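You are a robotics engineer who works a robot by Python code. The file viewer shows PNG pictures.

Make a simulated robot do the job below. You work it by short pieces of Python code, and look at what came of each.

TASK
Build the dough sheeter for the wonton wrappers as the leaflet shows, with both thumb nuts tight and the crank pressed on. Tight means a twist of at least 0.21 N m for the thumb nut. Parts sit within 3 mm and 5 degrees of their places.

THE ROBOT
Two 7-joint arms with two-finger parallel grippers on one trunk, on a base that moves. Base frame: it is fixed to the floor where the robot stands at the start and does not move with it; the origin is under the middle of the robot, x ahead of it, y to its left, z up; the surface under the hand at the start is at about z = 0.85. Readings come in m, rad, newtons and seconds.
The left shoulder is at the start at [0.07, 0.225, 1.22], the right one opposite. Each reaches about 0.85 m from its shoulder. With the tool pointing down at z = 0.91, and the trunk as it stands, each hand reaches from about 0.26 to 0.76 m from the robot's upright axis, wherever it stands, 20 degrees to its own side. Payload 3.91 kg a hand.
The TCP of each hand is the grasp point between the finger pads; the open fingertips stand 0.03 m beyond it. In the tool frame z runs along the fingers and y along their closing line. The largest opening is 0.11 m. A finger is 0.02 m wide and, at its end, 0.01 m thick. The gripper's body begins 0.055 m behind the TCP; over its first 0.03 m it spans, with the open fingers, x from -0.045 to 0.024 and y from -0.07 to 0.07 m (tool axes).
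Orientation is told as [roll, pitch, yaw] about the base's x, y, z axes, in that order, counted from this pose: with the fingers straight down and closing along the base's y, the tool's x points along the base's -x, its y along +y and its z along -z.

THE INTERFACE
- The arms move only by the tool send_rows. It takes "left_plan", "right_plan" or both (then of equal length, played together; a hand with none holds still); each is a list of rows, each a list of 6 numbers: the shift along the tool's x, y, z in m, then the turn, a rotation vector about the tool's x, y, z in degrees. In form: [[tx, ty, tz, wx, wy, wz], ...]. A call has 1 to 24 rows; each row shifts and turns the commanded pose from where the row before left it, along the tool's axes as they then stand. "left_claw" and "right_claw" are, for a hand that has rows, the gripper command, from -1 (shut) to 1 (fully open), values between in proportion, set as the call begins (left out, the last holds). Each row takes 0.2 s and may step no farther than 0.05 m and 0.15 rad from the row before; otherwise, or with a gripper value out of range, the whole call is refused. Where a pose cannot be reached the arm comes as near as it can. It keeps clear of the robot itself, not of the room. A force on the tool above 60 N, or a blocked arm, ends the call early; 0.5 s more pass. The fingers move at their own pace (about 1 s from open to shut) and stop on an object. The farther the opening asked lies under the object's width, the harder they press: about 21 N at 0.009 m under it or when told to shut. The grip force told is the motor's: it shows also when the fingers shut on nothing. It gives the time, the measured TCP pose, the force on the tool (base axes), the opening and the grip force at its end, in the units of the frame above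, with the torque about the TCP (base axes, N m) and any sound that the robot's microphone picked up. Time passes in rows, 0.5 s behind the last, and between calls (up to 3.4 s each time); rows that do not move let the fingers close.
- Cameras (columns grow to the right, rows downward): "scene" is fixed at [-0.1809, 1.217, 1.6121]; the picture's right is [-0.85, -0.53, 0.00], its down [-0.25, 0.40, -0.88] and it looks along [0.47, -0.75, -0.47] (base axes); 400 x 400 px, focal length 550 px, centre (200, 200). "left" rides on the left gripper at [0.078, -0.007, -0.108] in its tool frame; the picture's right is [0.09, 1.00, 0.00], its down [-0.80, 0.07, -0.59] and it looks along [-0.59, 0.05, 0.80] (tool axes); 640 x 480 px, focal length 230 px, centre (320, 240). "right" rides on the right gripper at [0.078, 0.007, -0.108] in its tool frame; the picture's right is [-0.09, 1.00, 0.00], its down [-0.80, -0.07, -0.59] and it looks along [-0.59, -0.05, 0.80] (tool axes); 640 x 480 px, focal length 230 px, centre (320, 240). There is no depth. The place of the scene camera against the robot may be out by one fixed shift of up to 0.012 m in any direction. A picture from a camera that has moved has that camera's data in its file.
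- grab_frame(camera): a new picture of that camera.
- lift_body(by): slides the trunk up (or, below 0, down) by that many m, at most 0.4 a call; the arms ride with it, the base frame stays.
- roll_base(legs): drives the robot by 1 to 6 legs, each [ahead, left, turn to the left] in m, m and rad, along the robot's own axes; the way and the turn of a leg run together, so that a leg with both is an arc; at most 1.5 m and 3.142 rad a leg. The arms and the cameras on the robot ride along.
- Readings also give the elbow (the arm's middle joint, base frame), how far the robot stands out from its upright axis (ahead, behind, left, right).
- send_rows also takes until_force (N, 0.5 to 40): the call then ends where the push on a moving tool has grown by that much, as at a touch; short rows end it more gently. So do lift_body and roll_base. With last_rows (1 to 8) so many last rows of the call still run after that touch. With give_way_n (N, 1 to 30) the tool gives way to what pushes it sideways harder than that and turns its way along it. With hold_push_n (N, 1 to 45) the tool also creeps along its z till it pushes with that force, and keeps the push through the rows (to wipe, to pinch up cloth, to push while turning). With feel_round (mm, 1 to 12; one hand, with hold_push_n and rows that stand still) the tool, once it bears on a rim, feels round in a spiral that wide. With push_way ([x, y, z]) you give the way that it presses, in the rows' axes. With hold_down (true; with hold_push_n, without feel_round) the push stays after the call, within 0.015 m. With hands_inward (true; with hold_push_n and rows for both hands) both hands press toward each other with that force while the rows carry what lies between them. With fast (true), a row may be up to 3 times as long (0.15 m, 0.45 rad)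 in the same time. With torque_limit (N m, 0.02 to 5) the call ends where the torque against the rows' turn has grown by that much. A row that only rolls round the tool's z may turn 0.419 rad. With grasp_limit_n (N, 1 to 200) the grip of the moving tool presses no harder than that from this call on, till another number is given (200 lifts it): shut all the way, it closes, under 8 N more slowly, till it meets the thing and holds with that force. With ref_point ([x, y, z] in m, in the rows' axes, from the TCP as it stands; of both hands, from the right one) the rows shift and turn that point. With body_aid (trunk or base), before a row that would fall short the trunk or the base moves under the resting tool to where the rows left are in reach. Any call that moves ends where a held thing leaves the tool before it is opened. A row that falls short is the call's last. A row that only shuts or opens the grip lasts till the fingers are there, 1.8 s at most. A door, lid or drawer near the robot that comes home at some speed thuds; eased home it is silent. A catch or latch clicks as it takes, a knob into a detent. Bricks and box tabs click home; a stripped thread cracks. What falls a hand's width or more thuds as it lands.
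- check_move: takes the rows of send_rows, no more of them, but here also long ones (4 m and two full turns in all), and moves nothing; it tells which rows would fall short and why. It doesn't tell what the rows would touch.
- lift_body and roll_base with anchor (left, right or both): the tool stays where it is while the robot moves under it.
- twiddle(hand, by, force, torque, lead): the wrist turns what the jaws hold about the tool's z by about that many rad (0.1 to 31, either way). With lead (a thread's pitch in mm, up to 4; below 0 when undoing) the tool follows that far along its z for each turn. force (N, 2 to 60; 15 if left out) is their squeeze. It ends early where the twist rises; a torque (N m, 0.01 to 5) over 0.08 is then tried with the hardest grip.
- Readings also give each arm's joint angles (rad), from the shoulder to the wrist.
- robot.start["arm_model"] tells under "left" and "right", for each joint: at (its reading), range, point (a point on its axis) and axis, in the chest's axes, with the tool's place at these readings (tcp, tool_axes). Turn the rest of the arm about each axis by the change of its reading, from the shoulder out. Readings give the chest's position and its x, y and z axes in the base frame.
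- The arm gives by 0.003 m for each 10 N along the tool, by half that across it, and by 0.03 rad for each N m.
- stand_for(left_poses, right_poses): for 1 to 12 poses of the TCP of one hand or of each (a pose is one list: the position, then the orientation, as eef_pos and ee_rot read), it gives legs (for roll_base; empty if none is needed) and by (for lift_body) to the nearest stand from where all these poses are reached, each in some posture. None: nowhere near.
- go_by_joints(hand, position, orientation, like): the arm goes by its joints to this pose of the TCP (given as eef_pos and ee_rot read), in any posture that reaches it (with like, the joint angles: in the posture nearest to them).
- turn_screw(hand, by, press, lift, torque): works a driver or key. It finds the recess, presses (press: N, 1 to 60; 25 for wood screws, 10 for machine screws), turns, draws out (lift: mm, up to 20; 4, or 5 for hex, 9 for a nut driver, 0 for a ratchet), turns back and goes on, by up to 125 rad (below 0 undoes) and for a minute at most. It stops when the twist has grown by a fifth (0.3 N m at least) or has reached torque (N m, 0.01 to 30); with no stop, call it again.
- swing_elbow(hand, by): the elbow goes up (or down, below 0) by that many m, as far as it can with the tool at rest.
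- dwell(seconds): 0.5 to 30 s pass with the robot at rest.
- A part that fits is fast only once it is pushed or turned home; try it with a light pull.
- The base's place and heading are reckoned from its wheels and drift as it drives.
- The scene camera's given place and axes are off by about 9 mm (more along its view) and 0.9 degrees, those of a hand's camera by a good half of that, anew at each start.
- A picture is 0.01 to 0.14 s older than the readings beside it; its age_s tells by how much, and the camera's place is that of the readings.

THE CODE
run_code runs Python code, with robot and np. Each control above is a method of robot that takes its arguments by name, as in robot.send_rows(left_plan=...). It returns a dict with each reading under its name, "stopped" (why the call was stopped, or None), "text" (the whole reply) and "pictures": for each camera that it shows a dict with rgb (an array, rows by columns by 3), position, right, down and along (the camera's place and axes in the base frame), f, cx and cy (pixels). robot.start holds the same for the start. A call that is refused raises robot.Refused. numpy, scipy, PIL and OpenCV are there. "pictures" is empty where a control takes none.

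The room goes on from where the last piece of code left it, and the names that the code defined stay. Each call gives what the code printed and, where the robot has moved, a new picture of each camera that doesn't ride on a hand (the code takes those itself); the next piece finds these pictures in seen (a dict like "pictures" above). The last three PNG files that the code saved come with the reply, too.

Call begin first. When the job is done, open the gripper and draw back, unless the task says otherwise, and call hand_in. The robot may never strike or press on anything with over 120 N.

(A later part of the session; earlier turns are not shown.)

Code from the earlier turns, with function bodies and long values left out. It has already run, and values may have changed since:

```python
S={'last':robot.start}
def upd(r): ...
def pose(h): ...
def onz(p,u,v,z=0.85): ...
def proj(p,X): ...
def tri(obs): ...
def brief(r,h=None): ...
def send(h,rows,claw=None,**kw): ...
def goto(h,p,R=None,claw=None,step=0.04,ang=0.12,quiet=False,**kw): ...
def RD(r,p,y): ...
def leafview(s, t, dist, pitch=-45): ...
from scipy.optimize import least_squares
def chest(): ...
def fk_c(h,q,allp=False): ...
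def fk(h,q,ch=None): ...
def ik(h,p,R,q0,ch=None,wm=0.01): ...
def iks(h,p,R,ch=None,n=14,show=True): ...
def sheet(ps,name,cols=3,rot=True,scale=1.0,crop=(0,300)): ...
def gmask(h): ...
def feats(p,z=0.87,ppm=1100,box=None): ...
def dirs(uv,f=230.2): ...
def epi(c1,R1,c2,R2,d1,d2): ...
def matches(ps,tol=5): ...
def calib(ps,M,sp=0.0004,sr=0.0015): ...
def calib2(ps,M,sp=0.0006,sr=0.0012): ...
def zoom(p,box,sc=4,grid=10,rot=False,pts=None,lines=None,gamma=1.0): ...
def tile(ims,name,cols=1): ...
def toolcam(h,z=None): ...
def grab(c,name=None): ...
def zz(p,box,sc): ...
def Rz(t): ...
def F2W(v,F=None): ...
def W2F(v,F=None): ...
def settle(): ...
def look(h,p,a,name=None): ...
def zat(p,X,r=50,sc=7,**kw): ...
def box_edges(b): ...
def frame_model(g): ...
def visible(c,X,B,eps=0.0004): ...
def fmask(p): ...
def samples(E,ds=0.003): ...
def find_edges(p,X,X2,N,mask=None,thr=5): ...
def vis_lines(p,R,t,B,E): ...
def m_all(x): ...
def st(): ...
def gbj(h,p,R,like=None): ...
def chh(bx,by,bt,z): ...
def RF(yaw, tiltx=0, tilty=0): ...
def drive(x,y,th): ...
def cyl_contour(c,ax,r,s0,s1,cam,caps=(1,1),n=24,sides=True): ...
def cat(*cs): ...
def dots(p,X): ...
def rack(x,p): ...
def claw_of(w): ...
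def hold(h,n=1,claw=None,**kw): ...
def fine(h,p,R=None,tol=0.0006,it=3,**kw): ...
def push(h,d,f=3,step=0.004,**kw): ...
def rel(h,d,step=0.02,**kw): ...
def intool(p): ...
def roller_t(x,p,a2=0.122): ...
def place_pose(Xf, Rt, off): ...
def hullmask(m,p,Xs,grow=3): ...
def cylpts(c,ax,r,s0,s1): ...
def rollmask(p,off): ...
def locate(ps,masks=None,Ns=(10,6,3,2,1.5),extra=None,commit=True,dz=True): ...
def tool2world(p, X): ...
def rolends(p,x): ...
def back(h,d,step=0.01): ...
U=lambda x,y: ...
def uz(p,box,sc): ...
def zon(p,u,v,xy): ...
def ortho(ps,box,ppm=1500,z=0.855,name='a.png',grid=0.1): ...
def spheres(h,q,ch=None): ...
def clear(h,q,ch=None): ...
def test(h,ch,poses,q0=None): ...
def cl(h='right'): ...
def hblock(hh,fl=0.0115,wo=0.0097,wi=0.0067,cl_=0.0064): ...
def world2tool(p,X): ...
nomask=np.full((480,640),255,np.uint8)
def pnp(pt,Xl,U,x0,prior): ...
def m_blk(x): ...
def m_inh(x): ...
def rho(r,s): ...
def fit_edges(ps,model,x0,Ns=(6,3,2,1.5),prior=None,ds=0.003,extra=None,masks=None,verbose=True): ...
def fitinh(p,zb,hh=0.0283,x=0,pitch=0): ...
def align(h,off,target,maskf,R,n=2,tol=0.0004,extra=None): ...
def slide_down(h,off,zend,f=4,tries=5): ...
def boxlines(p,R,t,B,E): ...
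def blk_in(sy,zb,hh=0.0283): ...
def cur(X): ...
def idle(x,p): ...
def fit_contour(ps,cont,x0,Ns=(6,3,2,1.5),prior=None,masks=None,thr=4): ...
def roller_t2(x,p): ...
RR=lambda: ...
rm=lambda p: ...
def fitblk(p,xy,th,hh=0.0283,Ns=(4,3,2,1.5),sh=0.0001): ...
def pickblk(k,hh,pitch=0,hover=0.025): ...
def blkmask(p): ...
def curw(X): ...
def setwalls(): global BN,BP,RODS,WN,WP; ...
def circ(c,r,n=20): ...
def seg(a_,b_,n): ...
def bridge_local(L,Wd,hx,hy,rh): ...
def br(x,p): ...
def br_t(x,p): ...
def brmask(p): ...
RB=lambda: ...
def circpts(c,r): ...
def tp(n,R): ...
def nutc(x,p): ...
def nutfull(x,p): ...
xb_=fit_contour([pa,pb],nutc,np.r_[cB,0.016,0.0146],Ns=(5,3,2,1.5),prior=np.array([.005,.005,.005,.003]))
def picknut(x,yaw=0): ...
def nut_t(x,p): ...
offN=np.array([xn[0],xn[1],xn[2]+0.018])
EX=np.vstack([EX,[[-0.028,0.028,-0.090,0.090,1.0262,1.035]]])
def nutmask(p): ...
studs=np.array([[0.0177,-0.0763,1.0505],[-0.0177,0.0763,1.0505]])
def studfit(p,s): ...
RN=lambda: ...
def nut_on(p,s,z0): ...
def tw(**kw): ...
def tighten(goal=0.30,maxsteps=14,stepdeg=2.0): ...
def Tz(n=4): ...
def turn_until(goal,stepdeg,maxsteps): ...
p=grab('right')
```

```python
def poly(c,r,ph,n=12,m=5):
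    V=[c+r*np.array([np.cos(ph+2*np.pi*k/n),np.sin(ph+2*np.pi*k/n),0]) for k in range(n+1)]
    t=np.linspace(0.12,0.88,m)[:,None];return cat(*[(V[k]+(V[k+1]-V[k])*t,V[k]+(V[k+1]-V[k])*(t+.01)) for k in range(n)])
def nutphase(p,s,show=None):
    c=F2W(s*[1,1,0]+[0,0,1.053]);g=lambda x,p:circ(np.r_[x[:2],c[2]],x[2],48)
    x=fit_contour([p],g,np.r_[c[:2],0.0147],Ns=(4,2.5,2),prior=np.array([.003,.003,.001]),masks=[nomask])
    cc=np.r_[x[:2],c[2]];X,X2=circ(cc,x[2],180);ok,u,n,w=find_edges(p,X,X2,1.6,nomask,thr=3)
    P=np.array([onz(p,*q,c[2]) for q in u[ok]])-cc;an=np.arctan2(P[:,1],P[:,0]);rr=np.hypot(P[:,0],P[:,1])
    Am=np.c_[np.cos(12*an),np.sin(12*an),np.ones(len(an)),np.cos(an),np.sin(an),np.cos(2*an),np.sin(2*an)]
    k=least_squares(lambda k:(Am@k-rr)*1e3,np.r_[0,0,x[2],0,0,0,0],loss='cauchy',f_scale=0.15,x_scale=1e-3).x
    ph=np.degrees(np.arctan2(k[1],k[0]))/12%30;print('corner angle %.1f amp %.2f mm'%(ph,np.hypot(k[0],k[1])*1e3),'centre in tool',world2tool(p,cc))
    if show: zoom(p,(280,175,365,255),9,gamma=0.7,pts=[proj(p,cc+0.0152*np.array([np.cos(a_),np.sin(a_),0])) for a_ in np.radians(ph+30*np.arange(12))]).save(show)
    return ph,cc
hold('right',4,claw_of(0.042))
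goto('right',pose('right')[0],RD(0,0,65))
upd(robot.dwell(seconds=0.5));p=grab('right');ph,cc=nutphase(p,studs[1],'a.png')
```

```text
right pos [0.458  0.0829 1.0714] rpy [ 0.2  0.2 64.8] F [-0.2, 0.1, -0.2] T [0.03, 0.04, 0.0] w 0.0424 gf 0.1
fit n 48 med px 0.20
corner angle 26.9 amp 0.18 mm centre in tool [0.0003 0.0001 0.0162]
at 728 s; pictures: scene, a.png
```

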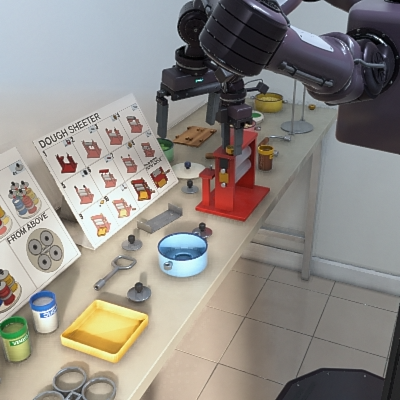

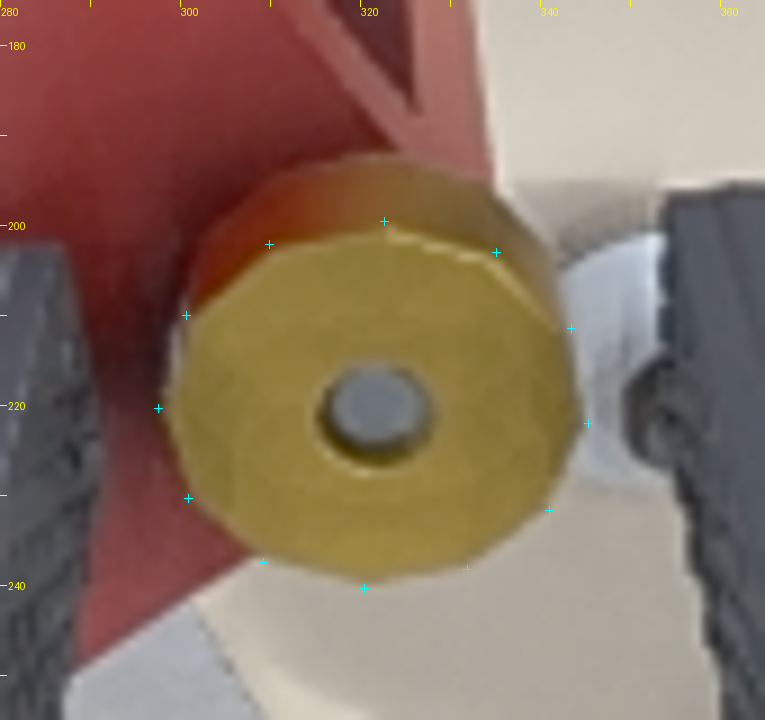

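```python
def load_test(ph,s,near=70,n=8,step=1.0,**kw):
    y=ph-15+30*round((near-(ph-15))/30)
    goto('right',pose('right')[0],RD(0,0,y+0.5),quiet=True)
    T0=Tz(6);r=hold('right',6,-1,**kw);print('T0 %.3f'%T0,'gf',r['right_grip_force'],r['right_force'],r['right_grip_width'])
    for k in range(n):
        r=send('right',[[0,0,0,0,0,step],[0,0,0,0,0,0]]);T=(r['right_wrist_torque'][2]+4*Tz(4))/5
        print(k,'T %.3f'%T,'yaw %.1f'%np.degrees(r['right_ee_rot'][2]),'w',r['right_grip_width'],r['right_force'])
        if r['right_grip_width']>0.0289 or T>0.33: break
    hold('right',4,claw_of(0.042));upd(robot.dwell(seconds=0.5));p=grab('right');return nutphase(p,s,'a.png')
ph,cc=load_test(ph,studs[1],grasp_limit_n=200)
```

```text
T0 -0.007 gf 21.0 [-0.3, 2.7, 2.4] 0.0283
0 T 0.162 yaw 72.5 w 0.0283 [-1.0, 2.4, -0.3]
1 T 0.194 yaw 71.2 w 0.0287 [-0.4, 2.5, 0.5]
2 T 0.166 yaw 70.4 w 0.0286 [-1.9, -0.5, -0.5]
3 T 0.258 yaw 69.4 w 0.0288 [-1.2, -1.0, 0.0]
4 T 0.198 yaw 68.5 w 0.0285 [-1.3, 1.6, -0.1]
5 T 0.222 yaw 67.6 w 0.0286 [-1.6, 0.6, 2.0]
6 T 0.210 yaw 66.6 w 0.0285 [-0.2, -1.1, 2.8]
7 T 0.232 yaw 65.7 w 0.0285 [1.9, -1.0, 2.1]
fit n 48 med px 0.15
corner angle 21.4 amp 0.15 mm centre in tool [0.0001 0.0001 0.0158]
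at 748 s; pictures: scene, a.png
```

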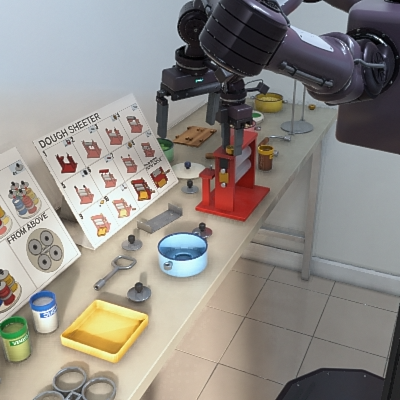

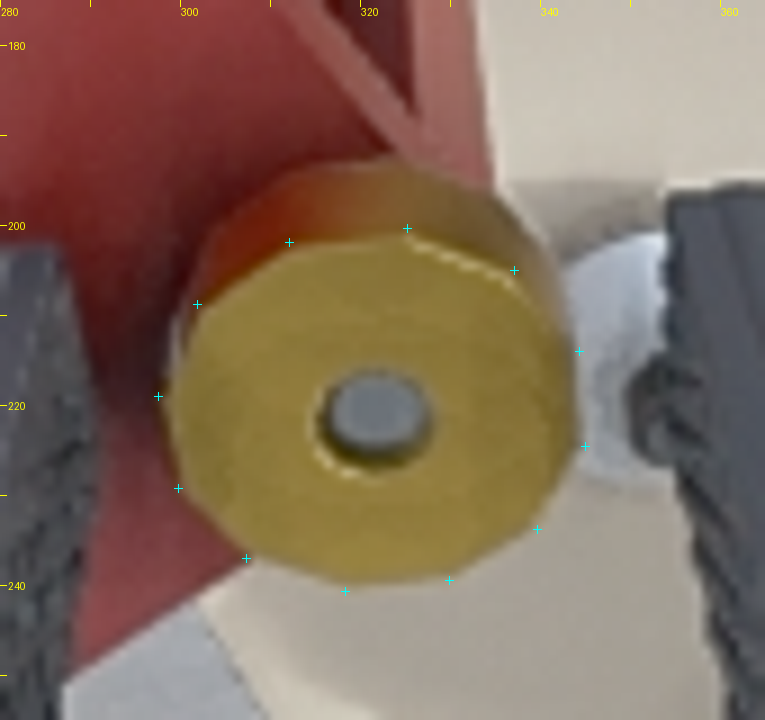

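```python
def stroke(ph,s,near=70,deg=8):
    y=ph-15+30*round((near-(ph-15))/30)
    goto('right',pose('right')[0],RD(0,0,y),quiet=True)
    r=hold('right',6,-1);Ts=[]
    for k in range(int(deg/2)):
        r=send('right',[[0,0,0,0,0,0.5]]*4);Ts.append((round((r['right_wrist_torque'][2]+2*Tz(2))/3,3),r['right_grip_width']))
        if r['right_grip_width']>0.029: break
    hold('right',4,claw_of(0.042));upd(robot.dwell(seconds=0.5));p=grab('right');ph2,cc=nutphase(p,s,'a.png')
    adv=(ph-ph2+10)%30-10;print('T',Ts,'advance %.1f'%adv,[l for l in r['text'].split('\n') if 'sound' in l or 'crack' in l]);return ph2,adv
for k in range(5):
    ph,adv=stroke(ph,studs[1],near=70,deg=10)
    if adv<1.5: break
```

```text
fit n 48 med px 0.16
corner angle 17.9 amp 0.18 mm centre in tool [-0.0002  0.0007  0.0171]
T [(0.3, 0.0288), (0.303, 0.0285), (0.24, 0.0288), (0.29, 0.0289), (0.247, 0.0291)] advance 3.5 []
fit n 48 med px 0.16
corner angle 13.6 amp 0.15 mm centre in tool [-0.      0.0005  0.0163]
T [(0.267, 0.0288), (0.273, 0.0282), (0.33, 0.0286), (0.273, 0.0285), (0.25, 0.0288)] advance 4.3 []
fit n 48 med px 0.21
corner angle 9.3 amp 0.16 mm centre in tool [ 0.     -0.0001  0.0166]
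T [(0.263, 0.0287), (0.257, 0.0285), (0.32, 0.0286), (0.27, 0.0287), (0.25, 0.0287)] advance 4.3 []
fit n 46 med px 0.17
corner angle 6.1 amp 0.16 mm centre in tool [-0.0005  0.0004  0.0172]
T [(0.267, 0.0285), (0.333, 0.0286), (0.287, 0.0286), (0.273, 0.0288), (0.21, 0.0288)] advance 3.2 []
fit n 47 med px 0.17
corner angle 1.7 amp 0.14 mm centre in tool [-0.0004  0.0002  0.0164]
T [(0.243, 0.0288), (0.257, 0.0286), (0.283, 0.0284), (0.253, 0.0284), (0.283, 0.0287)] advance 4.4 []
at 812 s; pictures: scene, a.png
```

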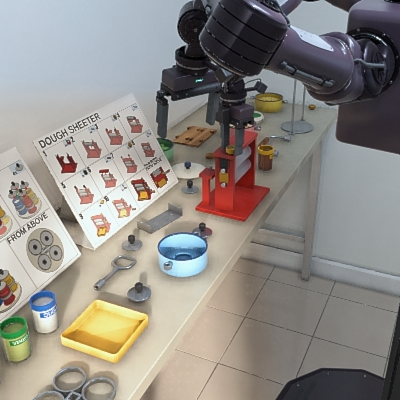

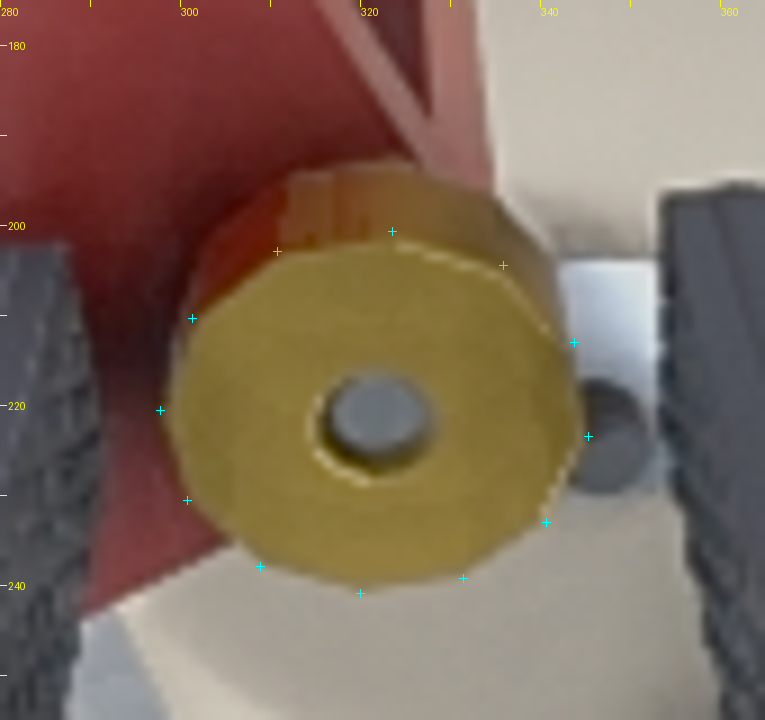

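```python
rel('right',[0,0,0.07],step=0.02)
upd(robot.dwell(seconds=0.5));p=grab('right');M=locate([p],extra=EX,Ns=(3,2,1.5))
goto('right',[0.53,-0.18,1.19],RD(0,0,5),claw=claw_of(0.046))
upd(robot.lift_body(by=1.42-S['last']['chest position'][2]))
drive(0.25,-0.265,0);setwalls();cl()
goto('right',[0.68,-0.72,1.17],RD(-6,0,6),step=0.03);cl()
goto('right',[0.65,-0.80,1.12],RD(-12,0,8),step=0.03);cl()
pa=look('right',[0.64,-0.815,0.99],(-12,0,8));cl()
xb_=fit_contour([pa],nutc,np.r_[xb_[:2],0.018,0.0147],Ns=(10,6,3,2,1.5),prior=np.array([.005,.005,.0003,.0003]));print(xb_)
zoom(pa,(240,60,400,220),6,gamma=0.7,pts=proj(pa,nutc(xb_,pa)[0])).save('a.png')
```

```text
right pos [0.4583 0.0829 1.1415] rpy [-0.1  0.1 71. ] F [-1.1, -0.4, 0.4] T [0.0, -0.02, -0.01] w 0.0416 gf 0.0
fit n 325 med px 0.11
frame [0.486  0.0104] th 7.61 dz 0.0008 change mm [-0.   0.2 -0.9] deg -0.21
right pos [ 0.5314 -0.1797  1.1863] rpy [ 0.3 -0.2  5.4] F [0.0, 0.4, 0.2] T [0.0, -0.03, 0.0] w 0.0456 gf 0.1
base [0.2497, -0.265, -0.001] None
   el [0.5064, -0.6784, 1.559] q [2.255, 0.738, -2.231, 1.702, -1.337, 0.463, 2.328] side 0.177(8) back 0.216(40) rod 0.282(44)
right pos [ 0.6798 -0.7211  1.171 ] rpy [-6.  0.  6.] F [0.5, -0.7, 0.2] T [-0.03, 0.02, 0.0] w 0.0456 gf 0.1
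   el [0.4031, -0.7679, 1.4847] q [2.36, 1.255, -2.485, 1.759, -1.412, 0.091, 1.876] side 0.101(8) back 0.317(17) rod 0.159(46)
right pos [ 0.6494 -0.8001  1.1203] rpy [-12.2   0.1   8. ] F [0.0, -0.9, 0.0] T [-0.01, 0.01, -0.01] w 0.0456 gf 0.1
   el [0.3613, -0.7887, 1.4303] q [2.208, 1.473, -2.381, 1.682, -1.398, -0.173, 1.62] side 0.051(36) back 0.359(17) rod 0.099(46)
right pos [ 0.6404 -0.8142  0.9899] rpy [-11.7   0.    7.9] F [0.4, -0.2, -0.7] T [-0.01, -0.06, -0.01] w 0.0456 gf 0.1
   el [0.3876, -0.7805, 1.403] q [1.635, 1.386, -2.206, 1.527, -0.998, -0.171, 1.58] side 0.040(36) back 0.372(17) rod 0.032(47)
fit n 52 med px 0.20
[ 0.6237 -0.851   0.018   0.0148]
at 828 s; pictures: scene, a.png
```

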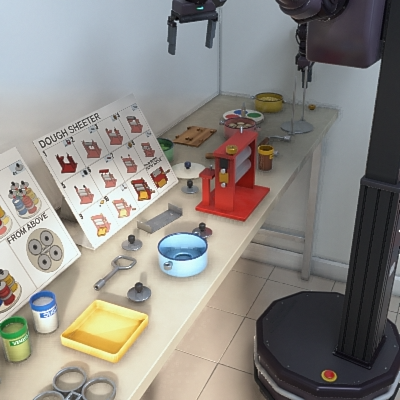

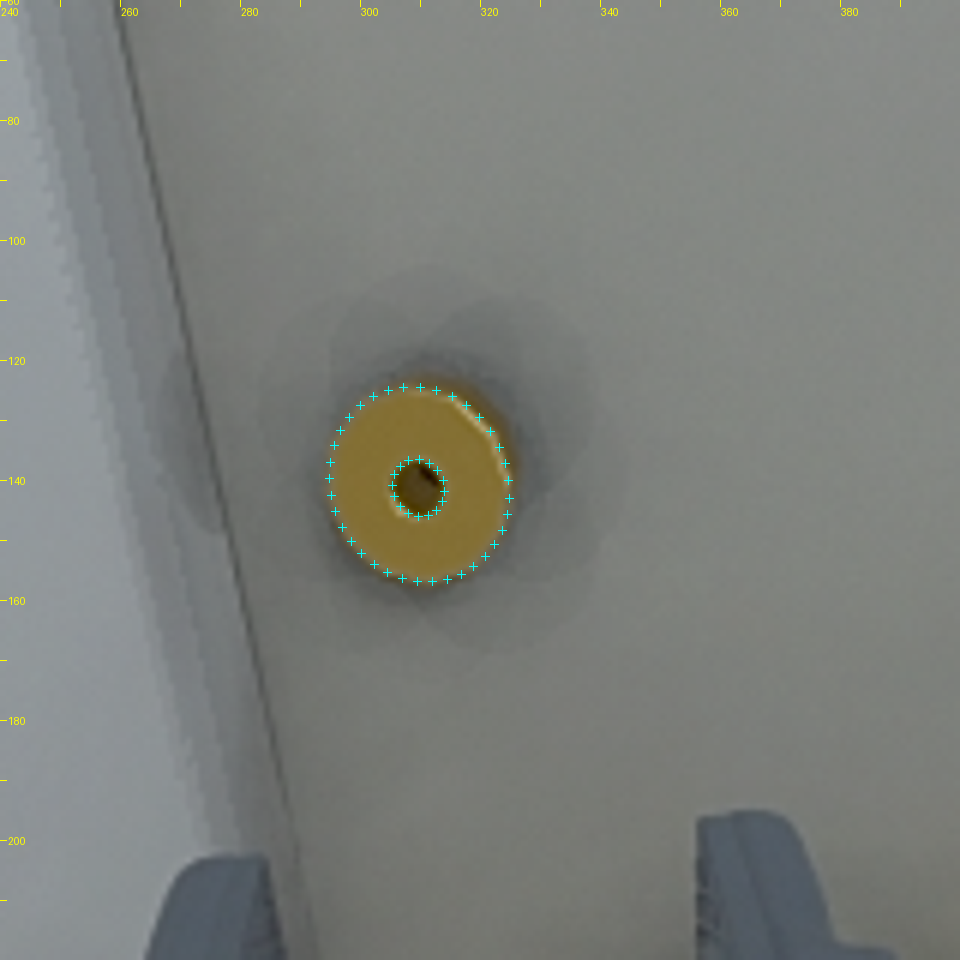

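```python
Rg=RD(-12,0,8);tipc=np.r_[xb_[:2],0.8590]+np.array([0,-0.0008,0]);G=tipc-Rg[:,2]*0.029
hold('right',3,claw_of(0.040))
goto('right',G-Rg[:,2]*0.05,Rg,step=0.015);cl()
fine('right',G-Rg[:,2]*0.025,Rg,step=0.01);cl()
r=push('right',G-pose('right')[0],f=3,step=0.002);cl()
upd(robot.dwell(seconds=0.5));p=grab('right')
xq=fit_contour([p],nutc,xb_,Ns=(4,2,1.5),prior=np.array([.005,.005,.0003,.0003]));print(world2tool(p,[xq[0],xq[1],0.869]))
zoom(p,(260,160,380,260),8,gamma=0.7).save('a.png')
test('right',chest(),[(G+[0.028,0.05,0],Rg),([0.652,-0.80,0.8845],RD(0,0,0))],q0=np.array(S['last']['right_joint angles']))
```

```text
right pos [ 0.6209 -0.835   0.9361] rpy [-12.1   0.    7.9] F [0.4, 0.4, 0.2] T [-0.04, 0.02, -0.03] w 0.0396 gf 0.1
   el [0.3992, -0.7772, 1.3931] q [1.428, 1.333, -2.194, 1.408, -0.803, -0.134, 1.548] side 0.021(36) back 0.393(17) rod 0.050(47)
right pos [ 0.623  -0.8399  0.913 ] rpy [-12.3   0.    8. ] F [0.1, -0.3, -0.1] T [-0.03, 0.0, -0.05] w 0.0396 gf 0.3
   el [0.4169, -0.7743, 1.3824] q [1.347, 1.272, -2.197, 1.333, -0.73, -0.105, 1.564] side 0.017(36) back 0.393(17) rod 0.054(47)
right pos [ 0.6212 -0.846   0.8864] rpy [-12.3   0.    8. ] F [-0.5, 0.2, -0.2] T [0.03, -0.04, 0.0] w 0.0396 gf 0.1
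   el [0.4302, -0.7641, 1.369] q [1.258, 1.203, -2.197, 1.232, -0.656, -0.058, 1.578] side 0.010(36) back 0.394(17) rod 0.057(25)
fit n 52 med px 0.21
[ 0.0001 -0.0008  0.0181]
    [ 0.651 -0.796  0.887] err 0.000 m 0.59 [ 0.84  1.16 -1.51  1.22 -0.88 -0.27  1.46] el [ 0.42 -0.76  1.33] side 0.056(36) back 0.355(17) rod 0.022(47)
    [ 0.652 -0.8    0.884] err 0.000 m 0.53 [ 0.82  1.12 -1.45  1.03 -0.94  0.01  1.46] el [ 0.43 -0.75  1.32] side 0.032(36) back 0.350(41) rod 0.046(47)
at 836 s; pictures: scene, a.png
```

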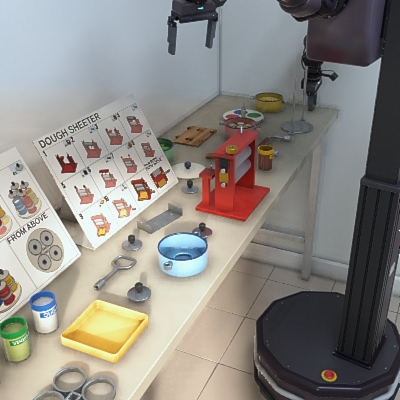

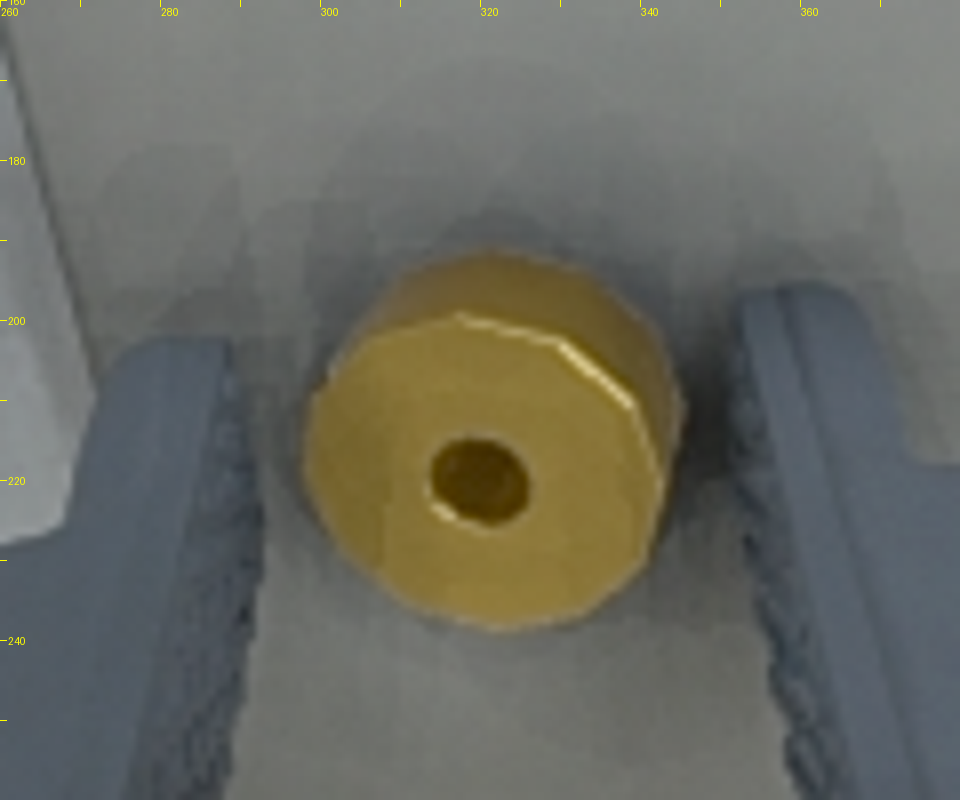

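```python
r=hold('right',7,-1);brief(r,'right')
rel('right',[0,0,0.003])
upd(robot.dwell(seconds=0.5));p=grab('right');i1=zoom(p,(260,160,380,260),6,gamma=0.7)
r=push('right',[0.031,0.044,0],f=3,step=0.004);cl()
r=push('right',[0,0,-0.008],f=2.5,step=0.001)
hold('right',4,claw_of(0.044))
rel('right',[0,0.002,0.025],step=0.01)
goto('right',[0.654,-0.801,0.915],RD(0,0,0),step=0.01,ang=0.06);cl()
upd(robot.dwell(seconds=0.5));p=grab('right')
xq=fit_contour([p],nutc,np.r_[xq[0]+0.031,xq[1]+0.044,0.018,0.0147],Ns=(8,4,2,1.5),prior=np.array([.005,.005,.0003,.0003]));print(xq)
tile([i1,zoom(p,(260,150,380,250),6,gamma=0.7,pts=proj(p,nutc(xq,p)[0][::2]))],'b.png',2)
```

```text
right pos [ 0.6221 -0.8462  0.8872] rpy [-12.2   0.    8. ] F [0.6, -0.8, 0.5] T [0.01, 0.02, -0.02] w 0.0311 gf 21.0
right pos [ 0.6218 -0.8456  0.8898] rpy [-12.3   0.2   7.9] F [-0.6, -0.6, 0.3] T [-0.02, -0.02, 0.03] w 0.0311 gf 21.1
right pos [ 0.652  -0.801   0.8903] rpy [-12.3   0.1   7.9] F [-0.4, 0.5, -1.0] T [0.02, -0.01, -0.01] w 0.0311 gf 21.2
   el [0.4489, -0.7533, 1.3652] q [1.265, 1.129, -2.145, 1.265, -0.731, -0.112, 1.655] side 0.050(36) back 0.356(17) rod 0.025(47)
right pos [ 0.6522 -0.8016  0.887 ] rpy [-12.3   0.2   7.9] F [0.2, 0.1, 0.1] T [0.02, 0.02, -0.01] w 0.0311 gf 21.2
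STOPPED: stopped in row 6 (right hand): the force on the tool changed by as much as was asked; the commanded pose now lies on the row's line, as far along as the tool got
right pos [ 0.6527 -0.7989  0.9108] rpy [-12.2   0.1   7.9] F [-0.9, 0.1, -0.4] T [0.0, -0.02, 0.01] w 0.0438 gf 0.1
right pos [ 0.6553 -0.8049  0.9148] rpy [ 0.   0.1 -0.2] F [1.2, 0.4, -0.1] T [-0.01, -0.03, -0.02] w 0.0438 gf 0.1
   el [0.4365, -0.7621, 1.3737] q [1.279, 1.189, -2.058, 1.196, -0.817, 0.15, 1.669] side 0.029(36) back 0.353(40) rod 0.048(47)
fit n 52 med px 0.17
[ 0.653  -0.8076  0.018   0.0147]
at 849 s; pictures: scene, b.png
```

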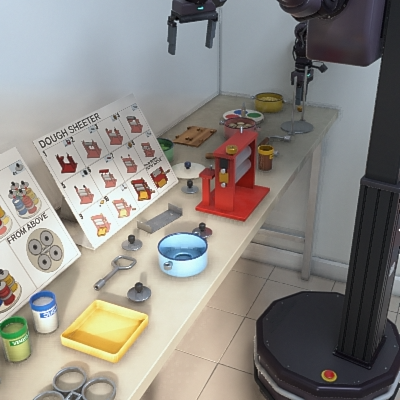

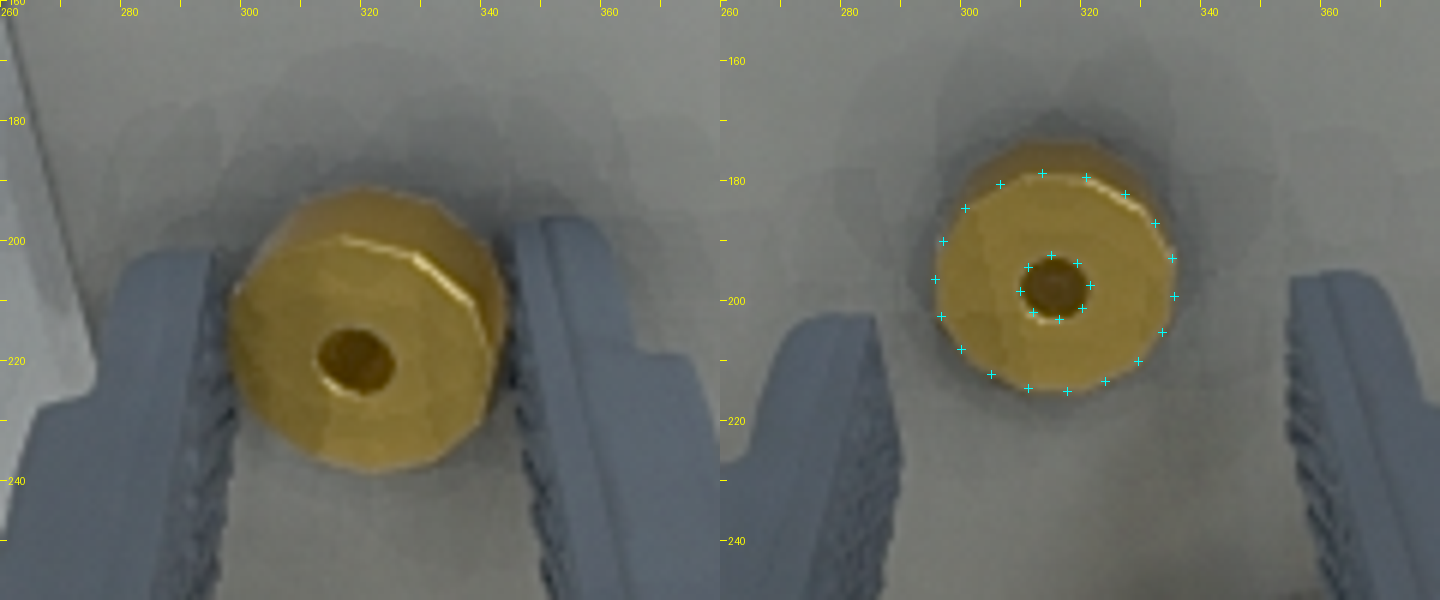

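```python
fine('right',np.r_[xq[:2],0.912],RD(0,0,0))
xn=picknut(xq);cl()
assert 0.0275<S['last']['right_grip_width']<0.031
goto('right',[0.665,-0.785,1.04],RD(-2,0,0),step=0.02);cl()
goto('right',[0.68,-0.75,1.16],RD(-3,0,0),step=0.025);cl()
goto('right',[0.75,-0.52,1.24],RD(0,0,20),step=0.03);cl()
drive(0.01,0.04,0)
upd(robot.lift_body(by=-0.05))
offN=np.array([xn[0],xn[1],xn[2]+0.018])
EX=np.vstack([EX,[[-0.033,-0.003,0.061,0.091,1.035,1.053]]])
goto('right',place_pose(studs[0]+[0.0,-0.01,0.06],RF(60),offN),RF(60),step=0.03)
upd(robot.dwell(seconds=0.5));p=grab('right');M=locate([p],[nutmask(p)],extra=EX)
zoom(p,(160,0,520,280),4,gamma=0.8,lines=vis_lines(p,M[0],M[1],np.vstack([M[2],EX]),M[3]),grid=20,pts=proj(p,circpts(F2W(studs[0]),0.0033))).save('b.png')
```

```text
right pos [ 0.6537 -0.8061  0.9126] rpy [ 0.1  0.1 -0.1] F [0.1, -0.4, 0.0] T [-0.01, 0.0, 0.03] w 0.0438 gf 0.1
right pos [ 0.6509 -0.8076  0.8823] rpy [-0.2  0.1  0. ] F [0.3, 0.8, -0.1] T [-0.02, 0.02, 0.01] w 0.0419 gf 0.1
fit n 52 med px 0.25
nut top in tool [-0.0019  0.0006  0.0151]
right pos [ 0.6543 -0.8069  0.8837] rpy [ 0.   0.3 -0.2] F [0.4, -0.6, 0.1] T [-0.02, -0.02, 0.0] w 0.0287 gf 20.7
right pos [ 0.6531 -0.8072  0.9099] rpy [-0.1  0.3 -0.2] F [-0.1, 0.1, -1.4] T [-0.01, 0.0, -0.02] w 0.0287 gf 21.2
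fit n 60 med px 0.22
[-0.0001 -0.      0.0153] [0.0109 0.2448]
   el [0.4393, -0.7613, 1.367] q [1.243, 1.175, -2.033, 1.164, -0.81, 0.157, 1.655] side 0.026(36) back 0.353(40) rod 0.051(47)
right pos [ 0.6642 -0.7844  1.0406] rpy [-2.2 -0.2 -0.2] F [-0.8, -1.0, -0.3] T [-0.03, -0.01, -0.01] w 0.0287 gf 20.6
   el [0.3934, -0.7783, 1.4103] q [1.552, 1.381, -1.923, 1.487, -1.197, -0.012, 1.684] side 0.049(36) back 0.339(40) rod 0.050(46)
right pos [ 0.6794 -0.7494  1.159 ] rpy [-3.2  0.2  0.3] F [0.7, -0.3, -0.9] T [0.02, 0.01, -0.02] w 0.0287 gf 21.1
   el [0.3937, -0.7788, 1.4549] q [2.128, 1.337, -2.222, 1.63, -1.475, 0.063, 1.82] side 0.084(36) back 0.318(41) rod 0.149(46)
right pos [ 0.7517 -0.518   1.2418] rpy [ 0.2 -0.2 19.9] F [0.3, -0.5, -0.3] T [0.03, -0.02, -0.01] w 0.0287 gf 20.9
   el [0.5064, -0.6829, 1.5432] q [2.21, 0.763, -2.176, 1.714, -1.363, 0.424, 2.079] side 0.174(8) back 0.212(36) rod 0.272(46)
base [0.0116, 0.0408, -0.002] None
right pos [ 0.5157 -0.0743  1.1419] rpy [ 0.  -0.1 67.6] F [0.2, 0.5, -0.5] T [0.0, -0.01, -0.02] w 0.0287 gf 21.2
fit n 341 med px 0.14
frame [0.4861 0.0115] th 7.80 dz 0.0009 change mm [0.1 1.  0.1] deg 0.19
at 872 s; pictures: scene, a.png, b.png
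```

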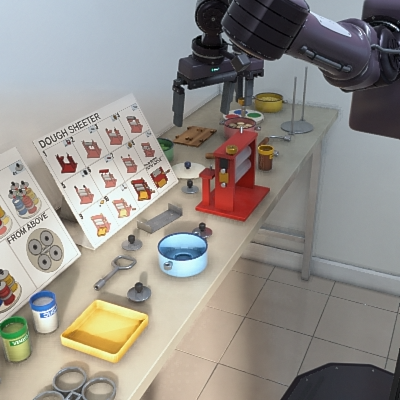

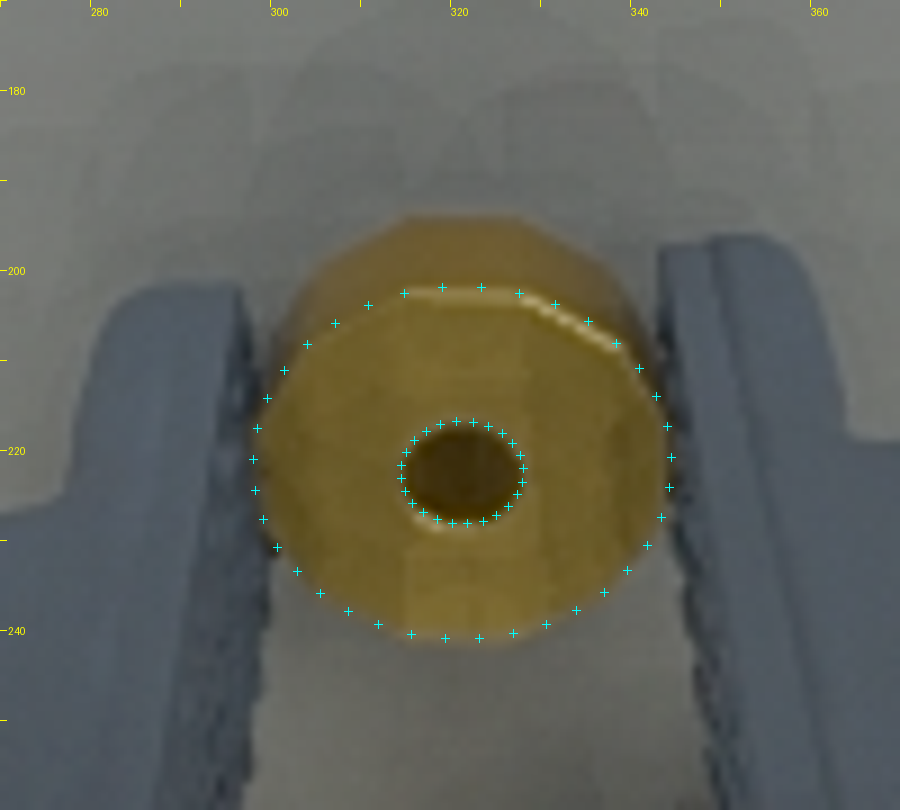

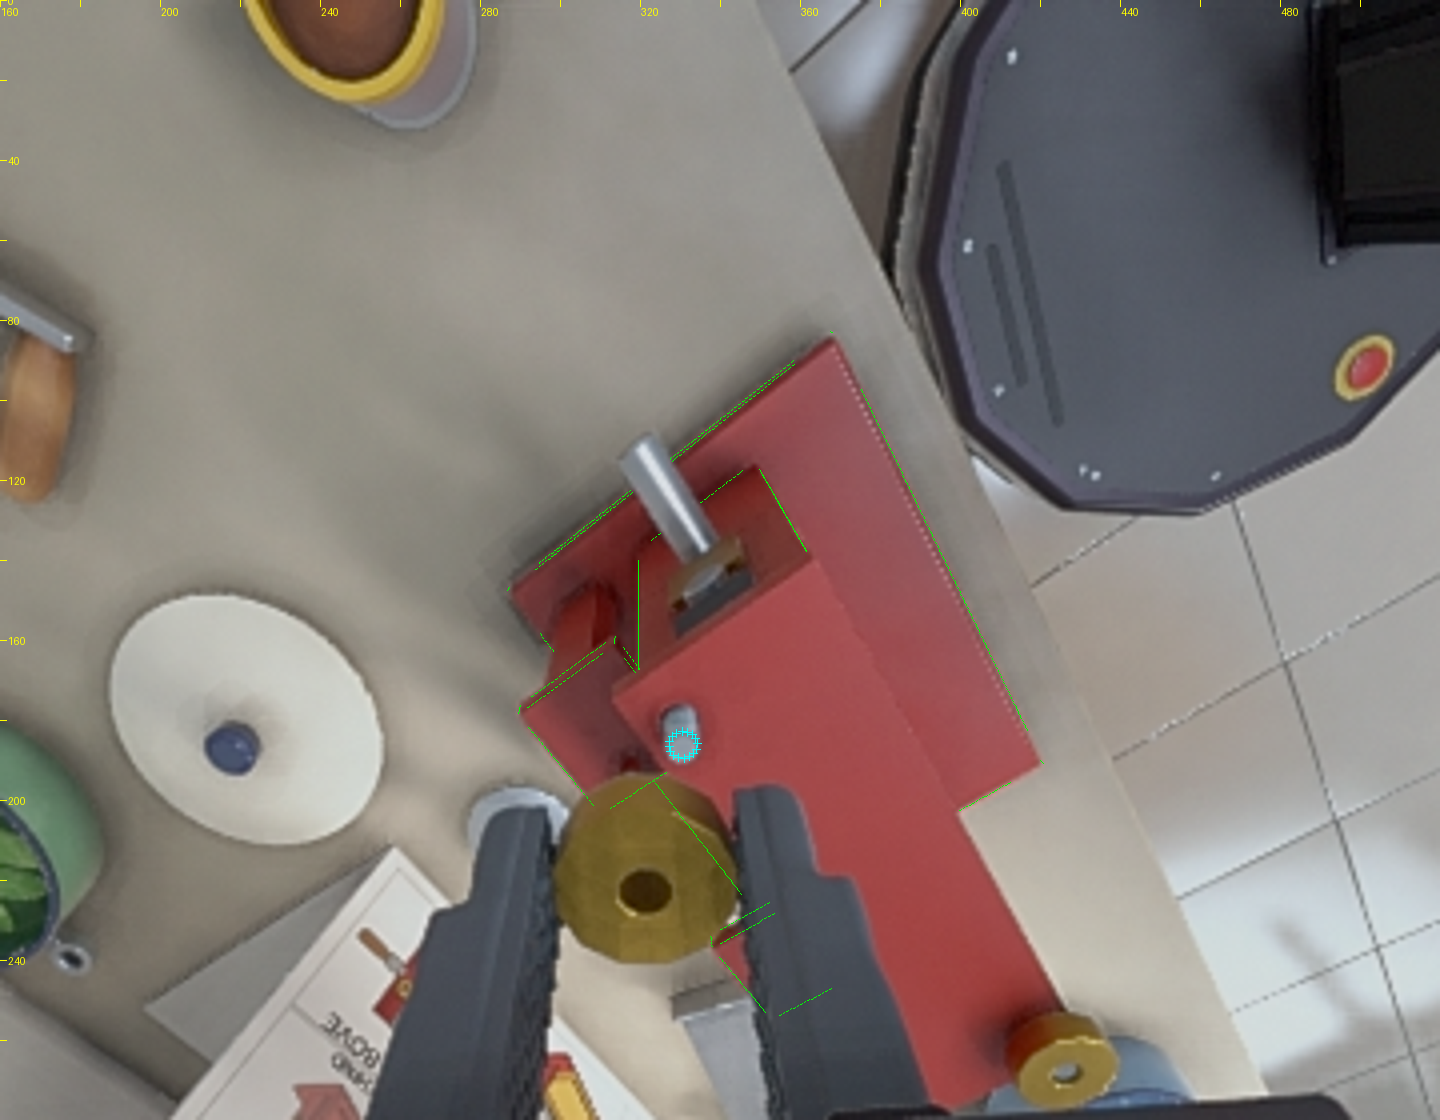

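```python
RN=lambda:RF(185)
goto('right',place_pose(studs[0]+[0,0,0.03],RN(),offN),RN(),ang=0.14);print(S['last']['right_joint angles'])
p,M=align('right',offN,studs[0]+[0,0,0.03],nutmask,RN,n=1)
i1=zoom(p,(270,140,370,250),7,gamma=0.7,pts=proj(p,circpts(F2W(studs[0]),0.0033)))
r=push('right',[0,0,-0.026],f=3)
p,M=align('right',offN,studs[0]+[0,0,0.004],nutmask,RN,n=2)
r=push('right',[0,0,-0.016],f=3,step=0.001)
upd(robot.dwell(seconds=0.5));brief(S['last'],'right');p=grab('right');M=locate([p],[nutmask(p)],extra=EX,Ns=(3,2,1.5))
print('nut bottom',W2F(tool2world(p,offN)))
tile([i1,zoom(p,(270,150,370,260),7,gamma=0.7)],'a.png',2)
```

```text
right pos [ 0.5133 -0.0634  1.1133] rpy [   0.2    0.3 -167.2] F [0.6, 0.1, 0.4] T [0.04, 0.01, 0.03] w 0.0287 gf 21.4
[2.072, 0.349, -2.222, 1.688, -1.054, 0.405, -0.504]
fit n 485 med px 0.20
frame [0.4854 0.0107] th 8.23 dz 0.0001 change mm [-0.7 -0.7 -0.8] deg 0.43
  part at [ 0.0175 -0.0771  1.0807] err mm [ 0.2  0.8 -0.2] rot err [-0.01  0.29  0.54]
fit n 487 med px 0.19
frame [0.4854 0.0109] th 8.08 dz -0.0006 change mm [-0.   0.2 -0.7] deg -0.16
  part at [ 0.0183 -0.0766  1.0809] err mm [-0.6  0.3 -0.4] rot err [-0.25 -0.18 -0.08]
right pos [ 0.5142 -0.0622  1.0872] rpy [  -0.3   -0.1 -166.8] F [0.0, 0.0, -1.4] T [-0.01, -0.01, -0.01] w 0.0287 gf 20.8
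fit n 490 med px 0.22
frame [0.4861 0.011 ] th 8.14 dz -0.0006 change mm [ 0.7  0.1 -0. ] deg 0.06
  part at [ 0.0177 -0.0762  1.0552] err mm [-0.  -0.1 -0.7] rot err [-0.25 -0.18 -0.02]
right pos [ 0.5129 -0.0619  1.0748] rpy [  -0.2   -0.2 -166.8] F [1.2, -0.4, -0.9] T [0.0, -0.06, 0.0] w 0.0286 gf 21.3
STOPPED: stopped in row 16 (right hand): the force on the tool changed by as much as was asked; the commanded pose now lies on the row's line, as far along as the tool got
right pos [ 0.5129 -0.0619  1.0748] rpy [  -0.2   -0.3 -166.8] F [-0.4, -0.1, -1.9] T [-0.03, -0.02, 0.0] w 0.0286 gf 21.5
fit n 483 med px 0.23
frame [0.485  0.0111] th 8.10 dz -0.0005 change mm [-1.1  0.   0.1] deg -0.04
nut bottom [ 0.017  -0.0759  1.0421]
at 884 s; pictures: scene, a.png
```

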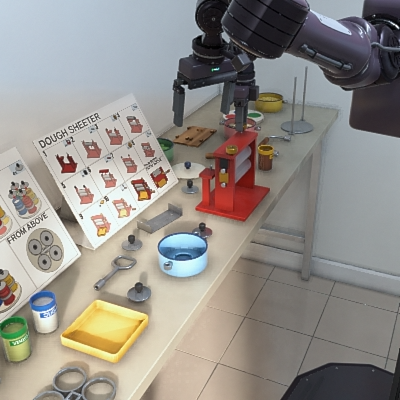

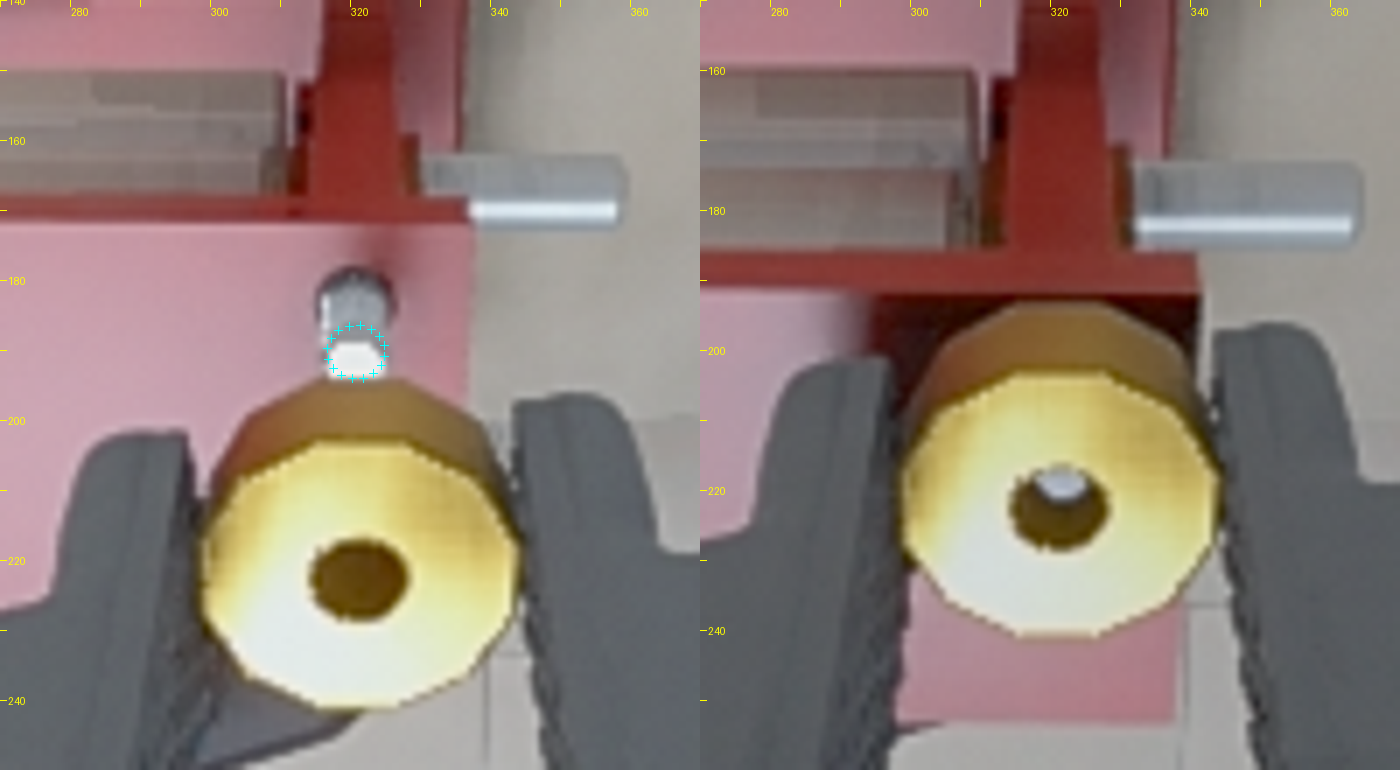

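```python
r=send('right',[[0,0,0,0,0,0]]*3,hold_push_n=3);brief(r,'right')
r=send('right',[[0,0,0,0,0,15]]*12,hold_push_n=3,torque_limit=0.15);brief(r,'right');print(r['right_joint angles'])
r=push('right',[0,0,0.003],f=4,step=0.0005)
assert r['stopped']
r=tw(by=31,force=15,torque=0.3,lead=1.25)
upd(robot.dwell(seconds=0.5));p=grab('right');nut_on(p,studs[0],1.053)
```

```text
right pos [ 0.5129 -0.0619  1.0748] rpy [  -0.2   -0.3 -166.8] F [-2.6, -0.7, 4.1] T [-0.01, -0.01, 0.01] w 0.0286 gf 21.3
right pos [ 0.5124 -0.0628  1.0732] rpy [ 0.2  0.7 13.2] F [-2.6, -1.0, 1.8] T [-0.01, 0.05, 0.05] w 0.0286 gf 20.9
[1.592, 0.463, -1.695, 1.543, -1.461, 0.031, 2.417]
right pos [ 0.5124 -0.0628  1.0732] rpy [ 0.2  0.9 13. ] F [-1.0, -1.8, -1.6] T [-0.02, -0.03, -0.01] w 0.0286 gf 21.1
STOPPED: stopped in row 3 (right hand): the force on the tool changed by as much as was asked; the commanded pose now lies on the row's line, as far along as the tool got
right pos [ 0.5121 -0.0611  1.0719] rpy [ 0.6 -0.5  3. ] F [0.2, 0.6, 0.0] T [-0.01, -0.03, 0.02] w 0.0447 gf 0.0
['time: 947.2', 'fingers rolled: 15.882', 'strokes: 6'] [1.607, 0.483, -1.686, 1.58, -1.459, 0.03, 2.611]
fit n 420 med px 0.12
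frame [0.4844 0.0114] th 7.62 dz 0.0003 change mm [-0.5  0.3  0.9] deg -0.48
fit n 60 med px 0.33
nut top 1.0556906513021238 in tool [ 0.     -0.0003  0.0166]
at 948 s; pictures: scene, a.png
```

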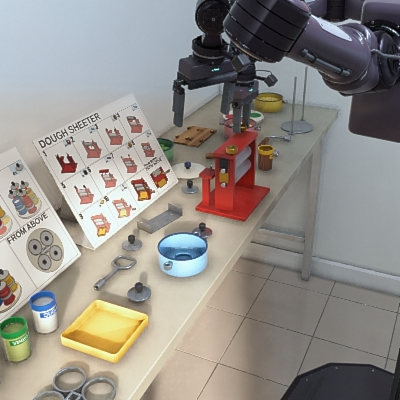

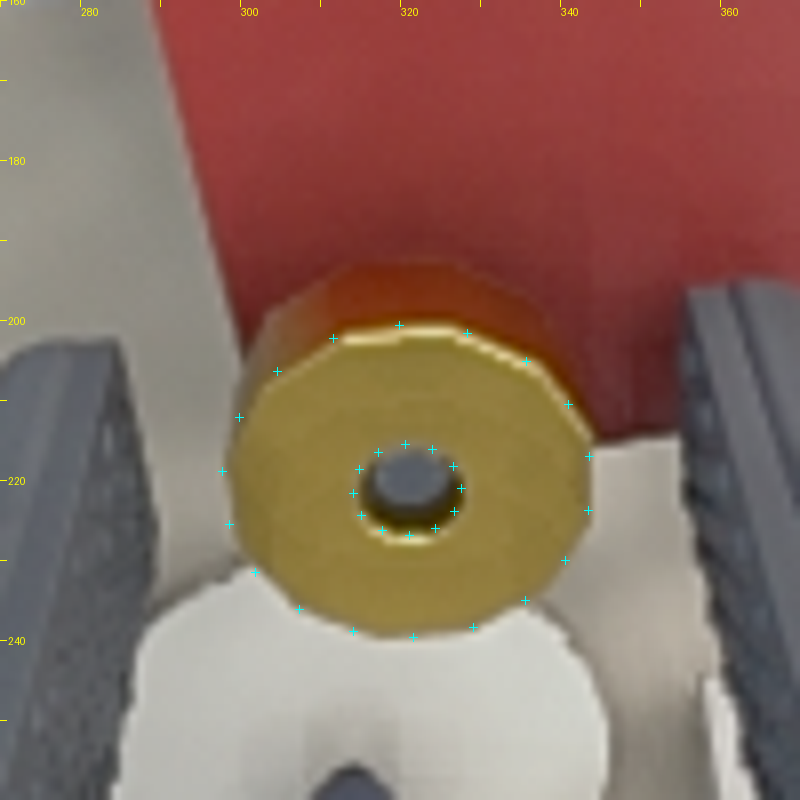

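```python
r=tw(by=15,force=15,torque=0.3,lead=1.25)
upd(robot.dwell(seconds=0.5));p=grab('right');nut_on(p,studs[0],1.053)
```

```text
right pos [ 0.5121 -0.0623  1.0723] rpy [ -0.2  -0.4 168.4] F [-1.0, -0.8, 0.0] T [-0.01, -0.01, 0.0] w 0.0448 gf 0.0
STOPPED: it turns too hard, or the strokes slip, at about 0.28 N m
['time: 992.0', 'fingers rolled: 6.336', 'strokes: 5', 'stopped: it turns too hard, or the strokes slip, at about 0.28 N m'] [1.712, 0.461, -1.831, 1.597, -1.363, 0.124, -0.239]
fit n 578 med px 0.29
frame [0.4863 0.0106] th 7.95 dz 0.0012 change mm [ 1.9 -0.7  0.8] deg 0.33
fit n 47 med px 0.63
nut top 1.054592592118637 in tool [0.0018 0.0003 0.0164]
at 993 s; pictures: scene, a.png
```

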